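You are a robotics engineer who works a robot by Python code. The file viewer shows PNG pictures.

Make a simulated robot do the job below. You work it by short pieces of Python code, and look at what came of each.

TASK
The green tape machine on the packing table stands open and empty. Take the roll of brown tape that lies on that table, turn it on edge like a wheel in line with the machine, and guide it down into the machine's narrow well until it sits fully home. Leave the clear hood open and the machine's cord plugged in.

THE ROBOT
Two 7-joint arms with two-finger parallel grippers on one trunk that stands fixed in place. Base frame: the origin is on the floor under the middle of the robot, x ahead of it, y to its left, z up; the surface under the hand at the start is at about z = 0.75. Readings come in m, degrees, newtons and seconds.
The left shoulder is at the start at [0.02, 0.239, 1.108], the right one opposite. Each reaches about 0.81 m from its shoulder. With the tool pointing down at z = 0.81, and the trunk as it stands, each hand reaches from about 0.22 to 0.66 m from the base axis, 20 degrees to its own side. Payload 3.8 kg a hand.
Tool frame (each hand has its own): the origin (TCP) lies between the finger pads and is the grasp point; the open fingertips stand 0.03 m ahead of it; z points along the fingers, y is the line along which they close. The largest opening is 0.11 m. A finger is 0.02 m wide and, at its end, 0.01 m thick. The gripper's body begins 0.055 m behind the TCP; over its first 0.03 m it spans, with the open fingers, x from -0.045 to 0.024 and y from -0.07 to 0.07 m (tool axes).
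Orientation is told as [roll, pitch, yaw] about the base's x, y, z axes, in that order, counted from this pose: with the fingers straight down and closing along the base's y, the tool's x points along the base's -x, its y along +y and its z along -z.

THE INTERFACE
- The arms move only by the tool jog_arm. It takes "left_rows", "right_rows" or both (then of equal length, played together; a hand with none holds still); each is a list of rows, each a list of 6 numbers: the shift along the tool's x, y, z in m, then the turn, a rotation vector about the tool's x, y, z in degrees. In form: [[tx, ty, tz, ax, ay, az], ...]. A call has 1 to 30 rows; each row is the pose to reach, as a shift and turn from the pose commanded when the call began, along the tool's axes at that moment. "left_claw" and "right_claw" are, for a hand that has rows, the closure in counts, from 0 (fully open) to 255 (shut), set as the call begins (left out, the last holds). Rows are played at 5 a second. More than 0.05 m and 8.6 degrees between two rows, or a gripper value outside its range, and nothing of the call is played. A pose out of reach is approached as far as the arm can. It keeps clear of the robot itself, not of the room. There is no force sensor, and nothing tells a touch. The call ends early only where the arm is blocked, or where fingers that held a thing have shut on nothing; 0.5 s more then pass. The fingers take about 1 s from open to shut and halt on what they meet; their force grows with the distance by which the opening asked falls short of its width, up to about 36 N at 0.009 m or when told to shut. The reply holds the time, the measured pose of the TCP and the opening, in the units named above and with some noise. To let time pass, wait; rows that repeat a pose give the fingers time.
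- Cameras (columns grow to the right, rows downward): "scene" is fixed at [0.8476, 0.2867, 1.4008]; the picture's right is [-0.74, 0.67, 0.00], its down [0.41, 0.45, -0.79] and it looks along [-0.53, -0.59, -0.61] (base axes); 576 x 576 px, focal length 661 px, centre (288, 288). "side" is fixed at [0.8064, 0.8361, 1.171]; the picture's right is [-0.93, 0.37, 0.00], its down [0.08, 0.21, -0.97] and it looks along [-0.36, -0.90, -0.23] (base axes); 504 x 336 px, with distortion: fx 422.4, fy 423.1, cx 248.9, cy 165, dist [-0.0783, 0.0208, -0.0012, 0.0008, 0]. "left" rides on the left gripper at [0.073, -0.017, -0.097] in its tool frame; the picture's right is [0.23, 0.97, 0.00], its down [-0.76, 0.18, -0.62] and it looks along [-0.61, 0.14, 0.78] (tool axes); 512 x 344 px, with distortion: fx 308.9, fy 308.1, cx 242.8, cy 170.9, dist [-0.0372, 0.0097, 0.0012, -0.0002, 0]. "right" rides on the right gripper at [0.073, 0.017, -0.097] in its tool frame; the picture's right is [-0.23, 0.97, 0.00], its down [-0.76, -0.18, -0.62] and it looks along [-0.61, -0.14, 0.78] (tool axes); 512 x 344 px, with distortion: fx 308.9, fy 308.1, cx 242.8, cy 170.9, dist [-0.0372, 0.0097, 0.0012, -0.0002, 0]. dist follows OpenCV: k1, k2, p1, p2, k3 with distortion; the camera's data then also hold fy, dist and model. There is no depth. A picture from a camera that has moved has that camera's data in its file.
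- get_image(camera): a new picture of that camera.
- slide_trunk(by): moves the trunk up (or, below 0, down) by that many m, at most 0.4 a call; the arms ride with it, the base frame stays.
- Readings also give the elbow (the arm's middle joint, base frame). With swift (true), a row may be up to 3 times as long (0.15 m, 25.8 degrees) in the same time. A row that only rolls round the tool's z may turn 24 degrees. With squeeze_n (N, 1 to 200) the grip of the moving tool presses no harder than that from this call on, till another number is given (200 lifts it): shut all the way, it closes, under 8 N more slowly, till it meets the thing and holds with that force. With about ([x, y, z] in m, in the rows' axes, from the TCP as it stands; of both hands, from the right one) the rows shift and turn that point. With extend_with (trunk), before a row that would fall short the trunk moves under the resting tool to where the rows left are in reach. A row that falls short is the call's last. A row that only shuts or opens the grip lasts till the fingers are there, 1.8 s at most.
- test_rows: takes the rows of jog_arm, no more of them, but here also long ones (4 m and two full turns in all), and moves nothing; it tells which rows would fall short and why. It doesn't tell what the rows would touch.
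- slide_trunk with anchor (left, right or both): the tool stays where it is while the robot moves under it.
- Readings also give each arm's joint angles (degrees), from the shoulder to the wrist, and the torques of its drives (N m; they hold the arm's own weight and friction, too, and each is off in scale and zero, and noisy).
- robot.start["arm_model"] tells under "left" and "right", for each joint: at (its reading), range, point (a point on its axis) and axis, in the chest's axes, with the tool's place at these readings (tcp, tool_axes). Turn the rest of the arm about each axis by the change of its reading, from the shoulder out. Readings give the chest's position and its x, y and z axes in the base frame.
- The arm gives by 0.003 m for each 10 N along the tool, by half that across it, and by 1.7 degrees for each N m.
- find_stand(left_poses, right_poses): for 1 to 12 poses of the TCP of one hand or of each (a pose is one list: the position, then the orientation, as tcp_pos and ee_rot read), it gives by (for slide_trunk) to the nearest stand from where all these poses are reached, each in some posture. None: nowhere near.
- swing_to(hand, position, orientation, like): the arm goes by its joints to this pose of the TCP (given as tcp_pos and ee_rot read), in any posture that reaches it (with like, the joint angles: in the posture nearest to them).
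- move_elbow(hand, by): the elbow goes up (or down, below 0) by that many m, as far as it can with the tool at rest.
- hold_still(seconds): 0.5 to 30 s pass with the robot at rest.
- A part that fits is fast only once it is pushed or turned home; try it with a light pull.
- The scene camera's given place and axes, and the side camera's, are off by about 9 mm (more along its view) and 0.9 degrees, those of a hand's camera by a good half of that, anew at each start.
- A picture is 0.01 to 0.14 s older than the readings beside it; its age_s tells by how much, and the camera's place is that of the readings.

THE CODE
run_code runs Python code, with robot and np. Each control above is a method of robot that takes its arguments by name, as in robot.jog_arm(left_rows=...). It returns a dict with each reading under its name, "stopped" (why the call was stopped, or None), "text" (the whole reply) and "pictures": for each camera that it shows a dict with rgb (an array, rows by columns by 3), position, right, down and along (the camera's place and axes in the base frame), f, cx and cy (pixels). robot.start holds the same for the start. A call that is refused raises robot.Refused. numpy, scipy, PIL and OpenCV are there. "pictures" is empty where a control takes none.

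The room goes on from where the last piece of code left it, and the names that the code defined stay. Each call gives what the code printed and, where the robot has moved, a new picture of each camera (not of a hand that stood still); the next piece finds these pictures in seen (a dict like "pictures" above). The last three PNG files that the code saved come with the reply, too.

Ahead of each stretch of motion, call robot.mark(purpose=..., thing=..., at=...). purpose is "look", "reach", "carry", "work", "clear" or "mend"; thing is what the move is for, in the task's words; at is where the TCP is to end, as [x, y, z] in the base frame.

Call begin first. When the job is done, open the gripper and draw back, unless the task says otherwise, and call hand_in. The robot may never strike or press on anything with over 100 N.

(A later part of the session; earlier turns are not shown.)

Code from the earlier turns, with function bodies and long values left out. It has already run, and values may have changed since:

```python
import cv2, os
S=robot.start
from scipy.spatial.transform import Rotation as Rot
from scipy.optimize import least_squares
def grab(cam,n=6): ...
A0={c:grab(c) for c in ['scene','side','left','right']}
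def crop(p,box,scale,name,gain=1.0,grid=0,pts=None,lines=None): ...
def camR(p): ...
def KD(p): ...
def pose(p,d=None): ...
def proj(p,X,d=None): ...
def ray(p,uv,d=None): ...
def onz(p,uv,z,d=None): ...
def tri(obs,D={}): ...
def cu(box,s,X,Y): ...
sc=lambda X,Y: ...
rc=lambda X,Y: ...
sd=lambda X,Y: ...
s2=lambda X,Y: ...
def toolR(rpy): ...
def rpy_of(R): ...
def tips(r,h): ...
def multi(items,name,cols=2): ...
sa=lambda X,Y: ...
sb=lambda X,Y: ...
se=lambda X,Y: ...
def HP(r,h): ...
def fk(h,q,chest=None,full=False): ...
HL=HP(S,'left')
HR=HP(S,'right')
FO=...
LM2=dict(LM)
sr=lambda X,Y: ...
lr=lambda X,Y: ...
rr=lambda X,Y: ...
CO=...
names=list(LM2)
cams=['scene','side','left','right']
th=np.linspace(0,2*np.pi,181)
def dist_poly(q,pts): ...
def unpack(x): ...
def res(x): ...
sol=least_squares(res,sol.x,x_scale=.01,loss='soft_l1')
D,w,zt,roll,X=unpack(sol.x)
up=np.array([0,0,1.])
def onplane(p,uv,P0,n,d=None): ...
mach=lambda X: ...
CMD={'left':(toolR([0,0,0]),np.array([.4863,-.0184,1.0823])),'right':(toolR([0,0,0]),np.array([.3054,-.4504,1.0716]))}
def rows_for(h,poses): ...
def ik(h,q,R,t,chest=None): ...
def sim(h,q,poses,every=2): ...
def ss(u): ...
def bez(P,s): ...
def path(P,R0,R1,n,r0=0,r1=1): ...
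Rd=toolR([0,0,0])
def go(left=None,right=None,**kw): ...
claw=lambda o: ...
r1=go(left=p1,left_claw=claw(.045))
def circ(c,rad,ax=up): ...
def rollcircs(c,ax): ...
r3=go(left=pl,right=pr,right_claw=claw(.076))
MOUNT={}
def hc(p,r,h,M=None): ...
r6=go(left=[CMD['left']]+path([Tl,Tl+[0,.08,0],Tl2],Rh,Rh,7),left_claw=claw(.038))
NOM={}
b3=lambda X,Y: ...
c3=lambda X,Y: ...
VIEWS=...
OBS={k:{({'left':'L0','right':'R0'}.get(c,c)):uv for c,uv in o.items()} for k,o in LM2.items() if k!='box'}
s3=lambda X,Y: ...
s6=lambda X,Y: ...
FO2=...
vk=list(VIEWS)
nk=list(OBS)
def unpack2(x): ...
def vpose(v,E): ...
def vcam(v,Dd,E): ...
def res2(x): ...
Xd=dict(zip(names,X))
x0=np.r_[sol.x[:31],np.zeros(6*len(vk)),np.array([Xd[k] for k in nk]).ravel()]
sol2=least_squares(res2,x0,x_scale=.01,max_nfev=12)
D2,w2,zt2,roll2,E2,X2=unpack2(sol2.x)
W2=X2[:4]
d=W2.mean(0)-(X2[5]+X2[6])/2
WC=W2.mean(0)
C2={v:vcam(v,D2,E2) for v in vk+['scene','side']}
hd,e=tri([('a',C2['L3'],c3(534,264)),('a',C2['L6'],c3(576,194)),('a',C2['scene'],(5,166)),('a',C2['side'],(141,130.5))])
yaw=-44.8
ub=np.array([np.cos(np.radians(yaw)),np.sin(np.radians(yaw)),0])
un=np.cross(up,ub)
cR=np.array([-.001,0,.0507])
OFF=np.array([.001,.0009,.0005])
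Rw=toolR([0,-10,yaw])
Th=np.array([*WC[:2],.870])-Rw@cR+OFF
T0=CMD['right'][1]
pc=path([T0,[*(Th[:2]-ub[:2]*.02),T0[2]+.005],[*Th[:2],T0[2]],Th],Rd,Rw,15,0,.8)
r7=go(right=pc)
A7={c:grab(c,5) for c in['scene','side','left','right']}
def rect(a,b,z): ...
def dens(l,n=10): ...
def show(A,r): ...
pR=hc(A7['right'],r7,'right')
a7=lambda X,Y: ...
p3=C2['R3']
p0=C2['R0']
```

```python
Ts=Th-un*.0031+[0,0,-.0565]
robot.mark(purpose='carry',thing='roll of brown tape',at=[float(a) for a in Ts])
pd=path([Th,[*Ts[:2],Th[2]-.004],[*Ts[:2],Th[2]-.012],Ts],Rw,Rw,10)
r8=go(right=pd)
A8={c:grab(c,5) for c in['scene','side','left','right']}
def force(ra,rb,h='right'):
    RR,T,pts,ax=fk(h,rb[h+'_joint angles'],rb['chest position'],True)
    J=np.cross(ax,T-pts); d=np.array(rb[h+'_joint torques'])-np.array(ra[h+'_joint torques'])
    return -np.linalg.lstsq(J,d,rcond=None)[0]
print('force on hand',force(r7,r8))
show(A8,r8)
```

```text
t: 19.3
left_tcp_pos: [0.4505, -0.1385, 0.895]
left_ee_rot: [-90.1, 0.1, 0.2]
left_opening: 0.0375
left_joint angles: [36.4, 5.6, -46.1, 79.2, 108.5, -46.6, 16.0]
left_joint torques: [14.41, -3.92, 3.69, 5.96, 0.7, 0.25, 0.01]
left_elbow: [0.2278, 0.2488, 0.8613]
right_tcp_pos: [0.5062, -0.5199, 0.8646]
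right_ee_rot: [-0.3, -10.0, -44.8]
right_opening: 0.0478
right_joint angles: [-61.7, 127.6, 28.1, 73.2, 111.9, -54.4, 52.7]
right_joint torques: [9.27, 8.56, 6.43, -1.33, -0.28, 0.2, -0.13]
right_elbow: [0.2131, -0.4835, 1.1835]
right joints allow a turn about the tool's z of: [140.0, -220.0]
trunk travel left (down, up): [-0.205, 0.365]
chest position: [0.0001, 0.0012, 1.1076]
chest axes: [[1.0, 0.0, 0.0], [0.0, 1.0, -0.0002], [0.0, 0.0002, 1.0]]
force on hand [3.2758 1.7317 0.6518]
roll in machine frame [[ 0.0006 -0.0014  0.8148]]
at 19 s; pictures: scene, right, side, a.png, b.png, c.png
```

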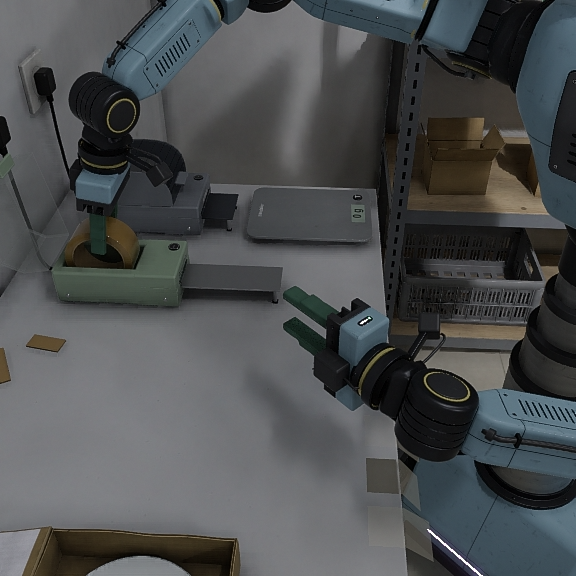

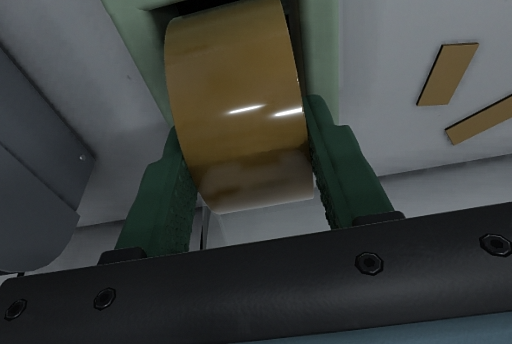

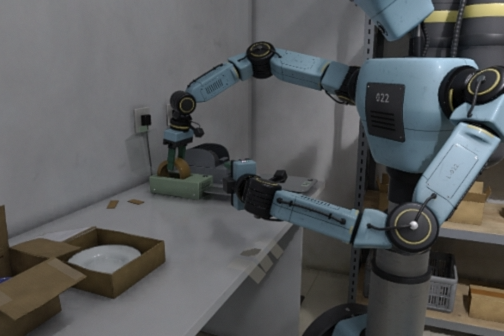

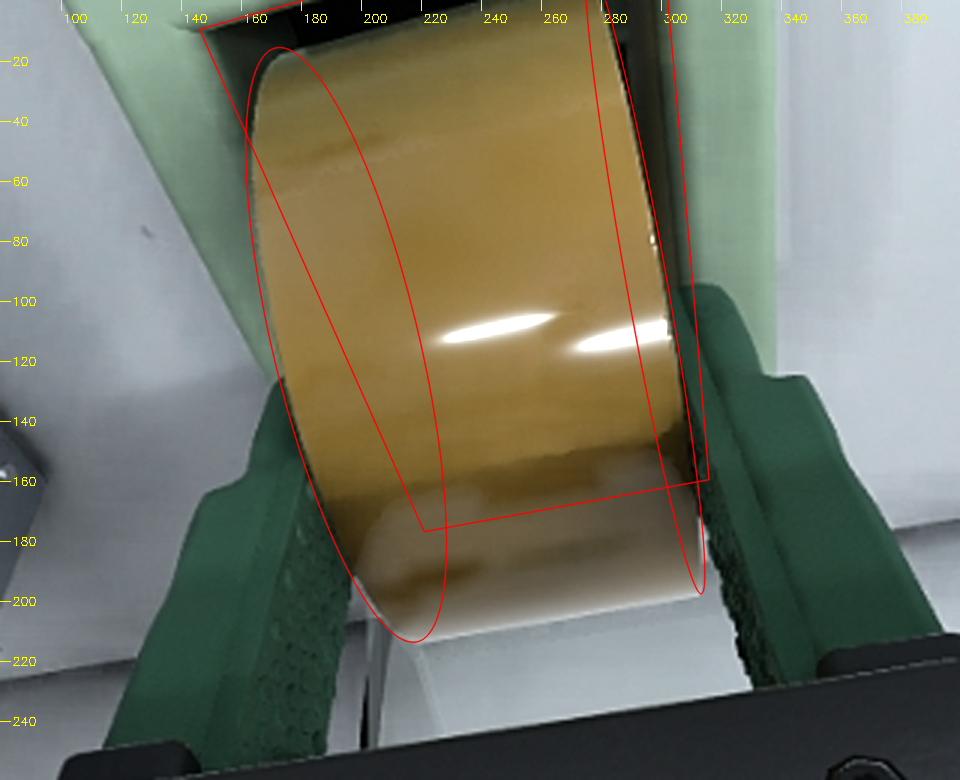

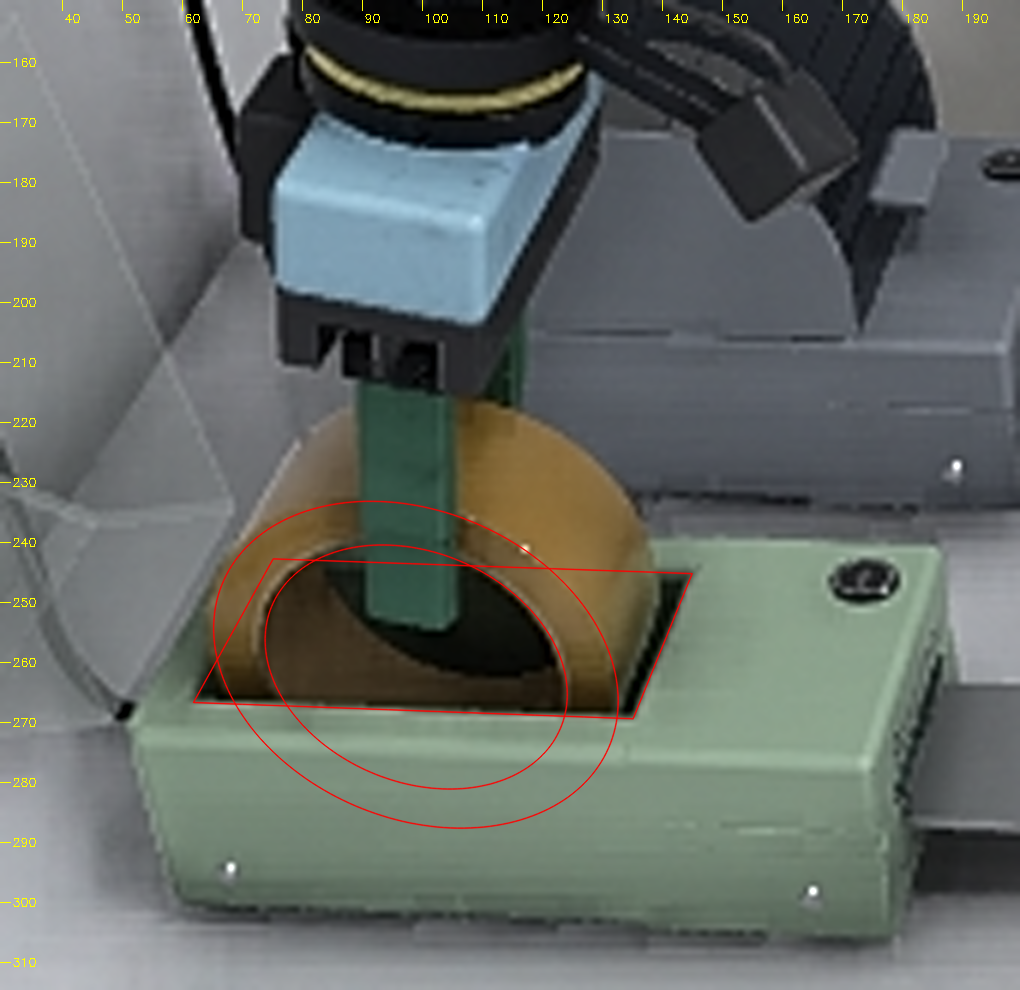

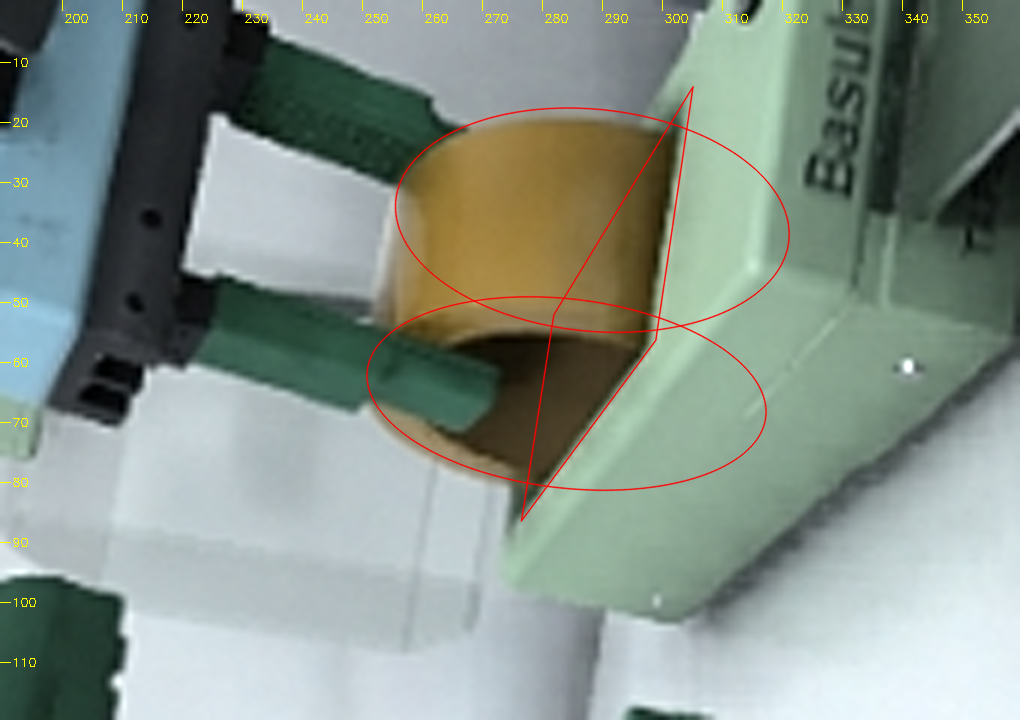

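```python
Tp=Ts+[0,0,-.003]
robot.mark(purpose='work',thing='roll of brown tape',at=[float(a) for a in Tp])
r9=go(right=path([Ts,Tp],Rw,Rw,2))
A9={c:grab(c,5) for c in['scene','side','left','right']}
print('force change',force(r8,r9),force(r7,r9))
for r in(r7,r8,r9): print(fk('right',r['right_joint angles'],r['chest position'])[1],r['right_tcp_pos'])
def shift(a,b,box):
    x0,y0,x1,y1=box; g=lambda p:p['rgb'].mean(2).astype(np.float32)
    M=np.array([[1,0,x0],[0,1,y0]],np.float32)
    cc,M=cv2.findTransformECC(np.ascontiguousarray(g(a)[y0:y1,x0:x1]),g(b),M,cv2.MOTION_TRANSLATION,(3,100,1e-6),None,1)
    return np.round(M[:,2]-[x0,y0],2),round(cc,3)
print('roll scene',shift(A8['scene'],A9['scene'],(108,216,134,250)),'hand',shift(A8['scene'],A9['scene'],(78,175,115,210)),'machine',shift(A0['scene'],A9['scene'],(145,240,190,300)))
print('roll left cam',shift(A8['left'],A9['left'],(250,20,285,72)))
show(A9,r9)
```

```text
t: 19.8
left_tcp_pos: [0.4511, -0.1381, 0.8944]
left_ee_rot: [-90.1, 0.0, 0.2]
left_opening: 0.0375
left_joint angles: [36.4, 5.6, -46.1, 79.3, 108.5, -46.6, 16.0]
left_joint torques: [13.76, -3.53, 3.67, 5.91, 0.7, 0.31, -0.02]
left_elbow: [0.2278, 0.2488, 0.8613]
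right_tcp_pos: [0.506, -0.5194, 0.8644]
right_ee_rot: [-0.3, -10.2, -44.9]
right_opening: 0.0478
right_joint angles: [-61.7, 127.7, 28.0, 73.3, 111.6, -54.2, 53.1]
right_joint torques: [7.4, 7.78, 6.17, -1.34, -0.11, 0.69, -0.13]
right_elbow: [0.2142, -0.4847, 1.1841]
right joints allow a turn about the tool's z of: [140.0, -220.0]
trunk travel left (down, up): [-0.205, 0.365]
chest position: [-0.0001, -0.0002, 1.1082]
chest axes: [[1.0, 0.0, 0.0005], [0.0, 1.0, -0.0005], [-0.0005, 0.0005, 1.0]]
force change [-2.9279  1.1461  5.119 ] [0.3433 2.8797 5.7696]
[ 0.5089 -0.5163  0.9189] [0.509, -0.5169, 0.9199]
[ 0.5061 -0.5192  0.8633] [0.5062, -0.5199, 0.8646]
[ 0.5064 -0.5207  0.8636] [0.506, -0.5194, 0.8644]
roll scene (array([0.51, 0.43]), 0.93) hand (array([0.38, 0.4 ]), 0.989) machine (array([-0.02,  0.04]), 0.987)
roll left cam (array([0.39, 0.35]), 0.992)
roll in machine frame [[ 0.0003 -0.0012  0.8147]]
at 20 s; pictures: scene, side, a.png, b.png, c.png
```

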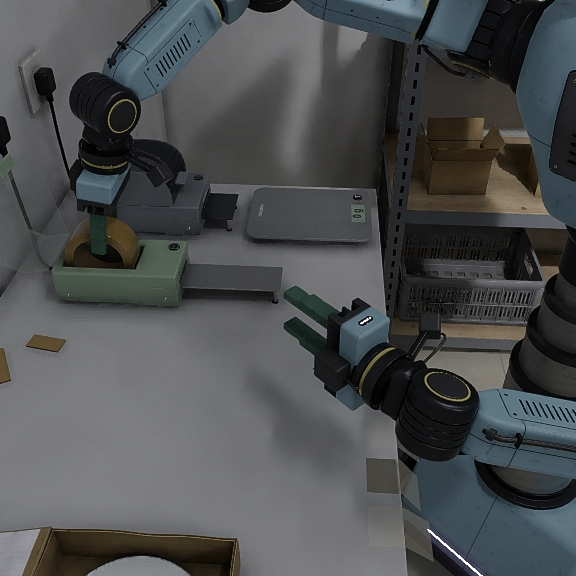

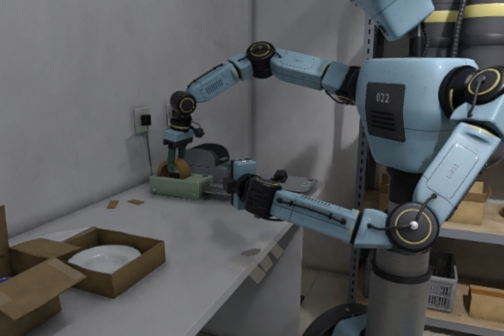

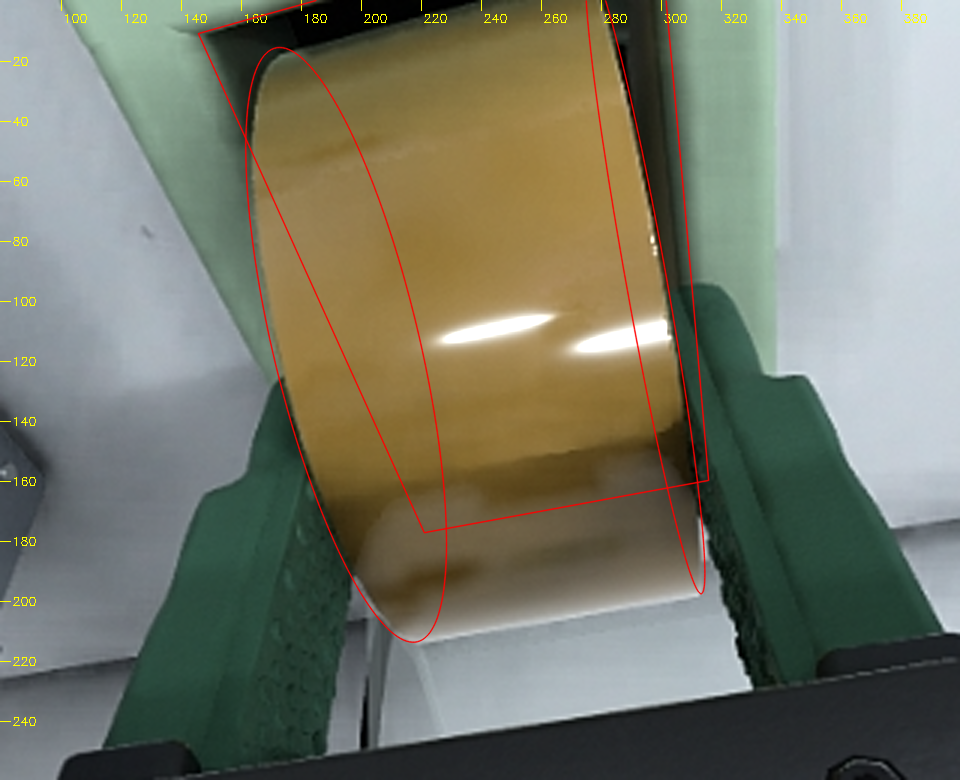

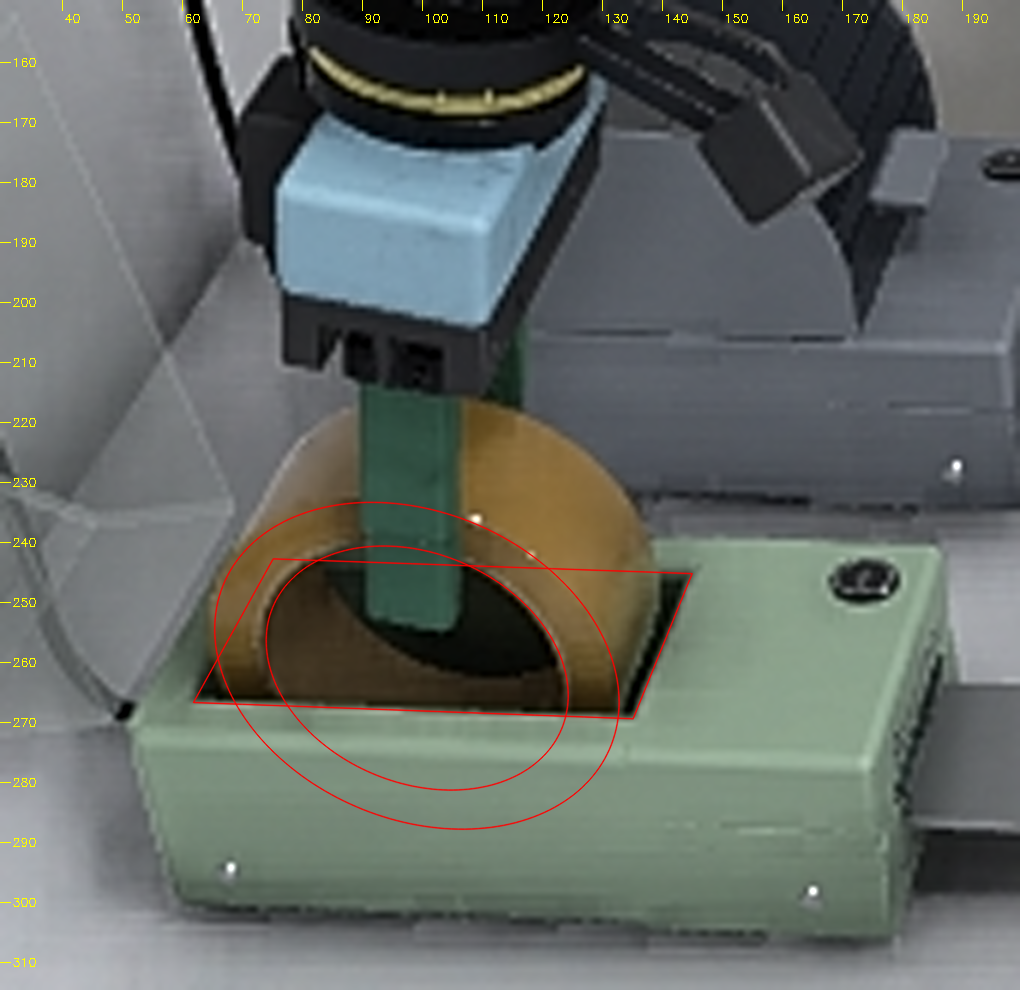

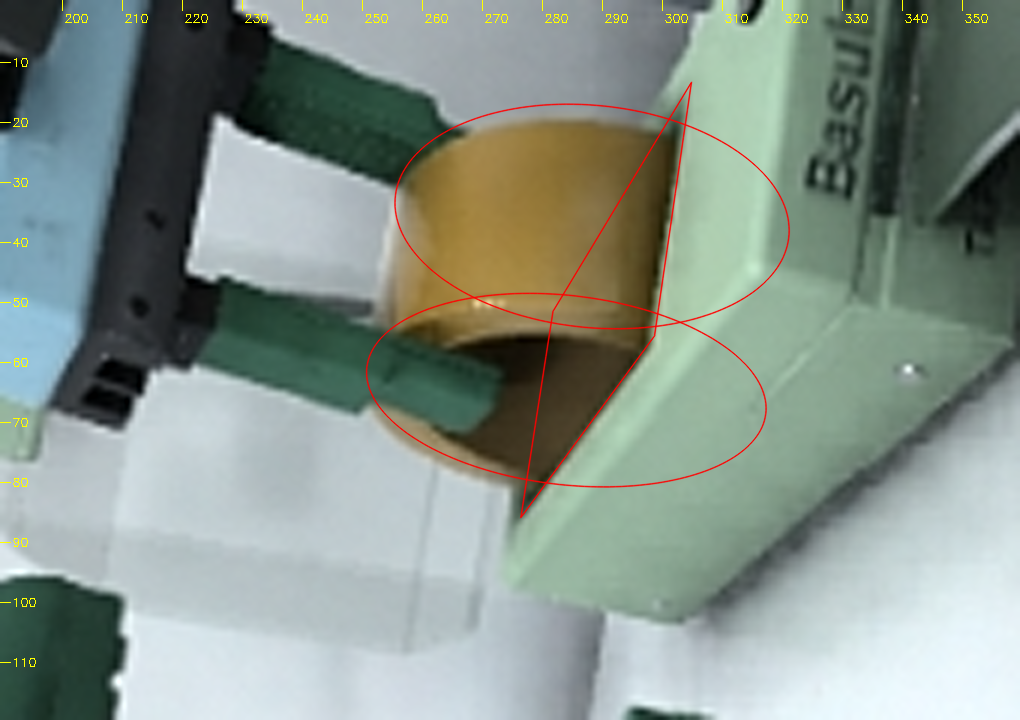

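```python
print('grey machine side',mach(onz(C2['scene'],[(100,231),(198,234)],.752)))
Te=Ts-ub*.08+[0,0,.14]
robot.mark(purpose='clear',thing='roll of brown tape',at=[float(a) for a in Te])
r10=go(right=[(Rw,Tp+[0,0,.0015]),(Rw,Ts)]+path([Ts,Ts-Rw[:,2]*.09,Te],Rw,Rw,9),right_claw=0)
A10={c:grab(c,5) for c in['scene','side','left','right']}
print('roll shift',shift(A9['scene'],A10['scene'],(116,232,140,268)),'machine',shift(A0['scene'],A10['scene'],(145,240,190,300)),'hood tab and plug',shift(A0['scene'],A10['scene'],(1,112,20,180)))
multi([(A0['scene'],(0,100,200,320),3,1.7),(A10['scene'],(0,100,200,320),3,1.7)],'a.png')
multi([(A0['side'],(115,95,260,215),4,1.5),(A10['side'],(115,95,260,215),4,1.5)],'b.png')
crop(A10['right'],(80,0,400,260),3,'c.png',1.8)
```

```text
grey machine side [[ 0.0604 -0.1514  0.752 ]
 [-0.1145 -0.1525  0.752 ]]
t: 22.4
left_tcp_pos: [0.4516, -0.1385, 0.894]
left_ee_rot: [-90.1, 0.1, 0.2]
left_opening: 0.0375
left_joint angles: [36.4, 5.6, -46.1, 79.3, 108.5, -46.6, 16.0]
left_joint torques: [14.22, -3.19, 3.58, 5.94, 0.67, 0.31, 0.03]
left_elbow: [0.2278, 0.2488, 0.8613]
right_tcp_pos: [0.449, -0.4655, 1.0032]
right_ee_rot: [0.2, -10.2, -44.8]
right_opening: 0.1095
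right_joint angles: [-31.2, 122.5, 22.7, 96.0, 107.2, -71.2, 65.2]
right_joint torques: [6.84, 13.77, 8.44, -1.41, 0.01, 0.0, -0.17]
right_elbow: [0.1402, -0.5058, 1.2505]
right joints allow a turn about the tool's z of: [120.0, -240.0]
trunk travel left (down, up): [-0.205, 0.365]
chest position: [0.0009, -0.0009, 1.1082]
chest axes: [[1.0, 0.0, -0.0001], [0.0, 1.0, 0.0], [0.0001, 0.0, 1.0]]
roll shift (array([ 0.27, -0.17]), 0.97) machine (array([-0.05,  0.01]), 0.988) hood tab and plug (array([-0.05,  0.02]), 0.99)
at 22 s; pictures: scene, right, side, a.png, b.png, c.png
```

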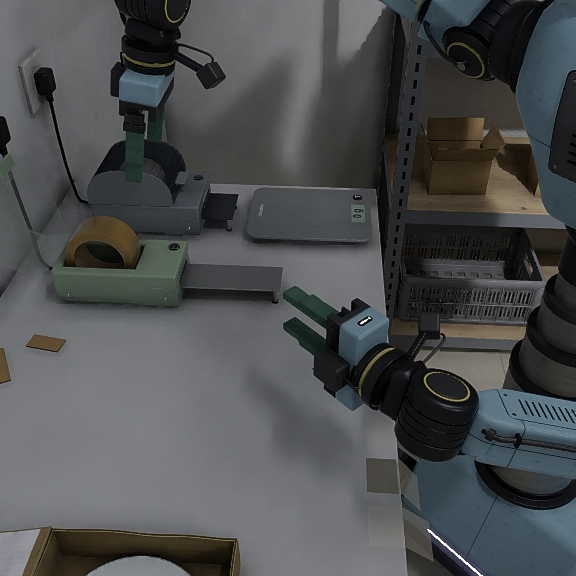

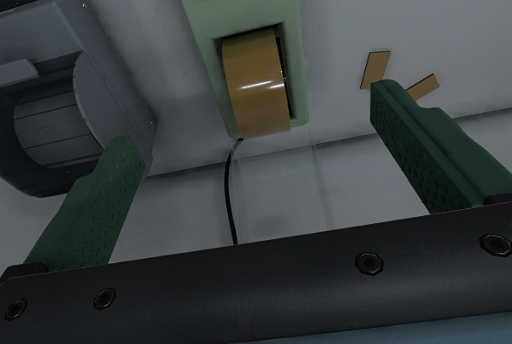

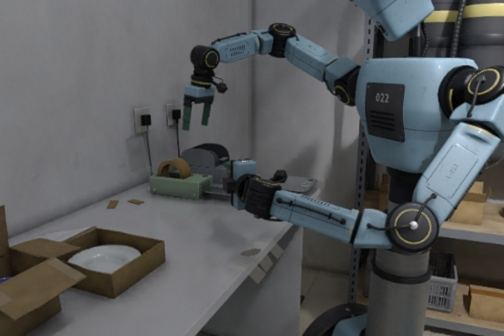

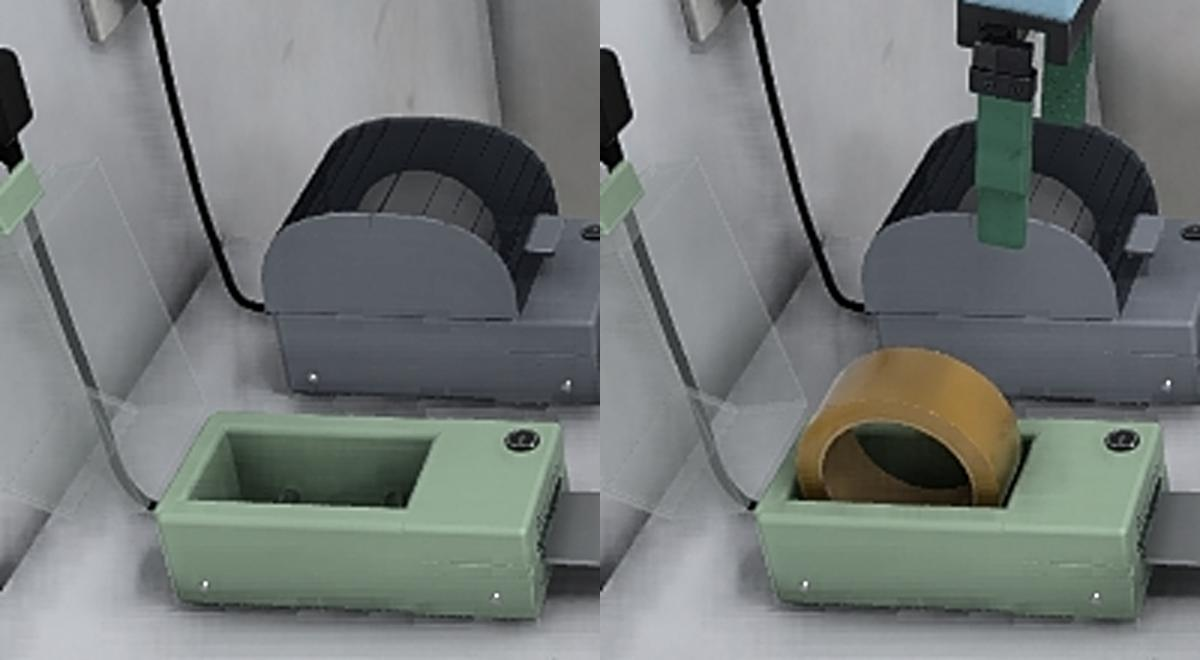

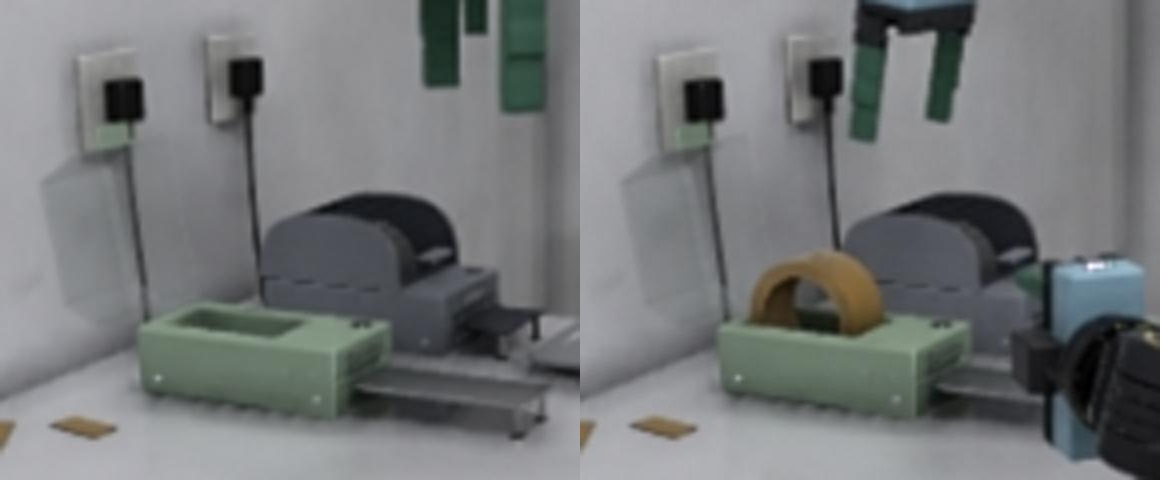

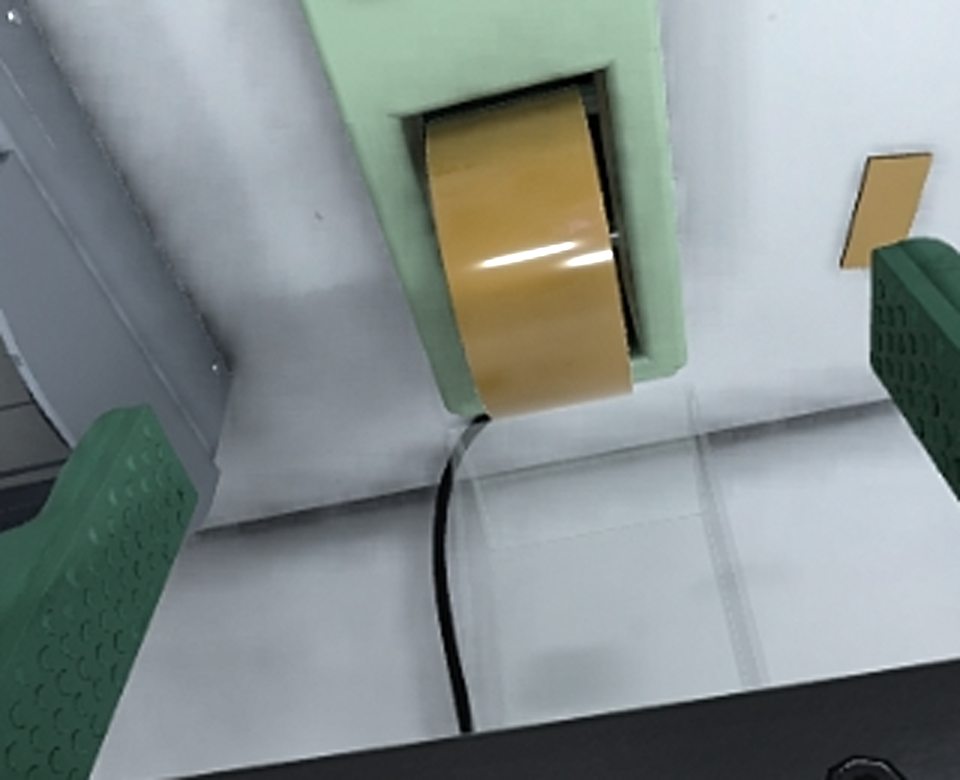

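Request:
hand_in()

```text
Handed in.
```

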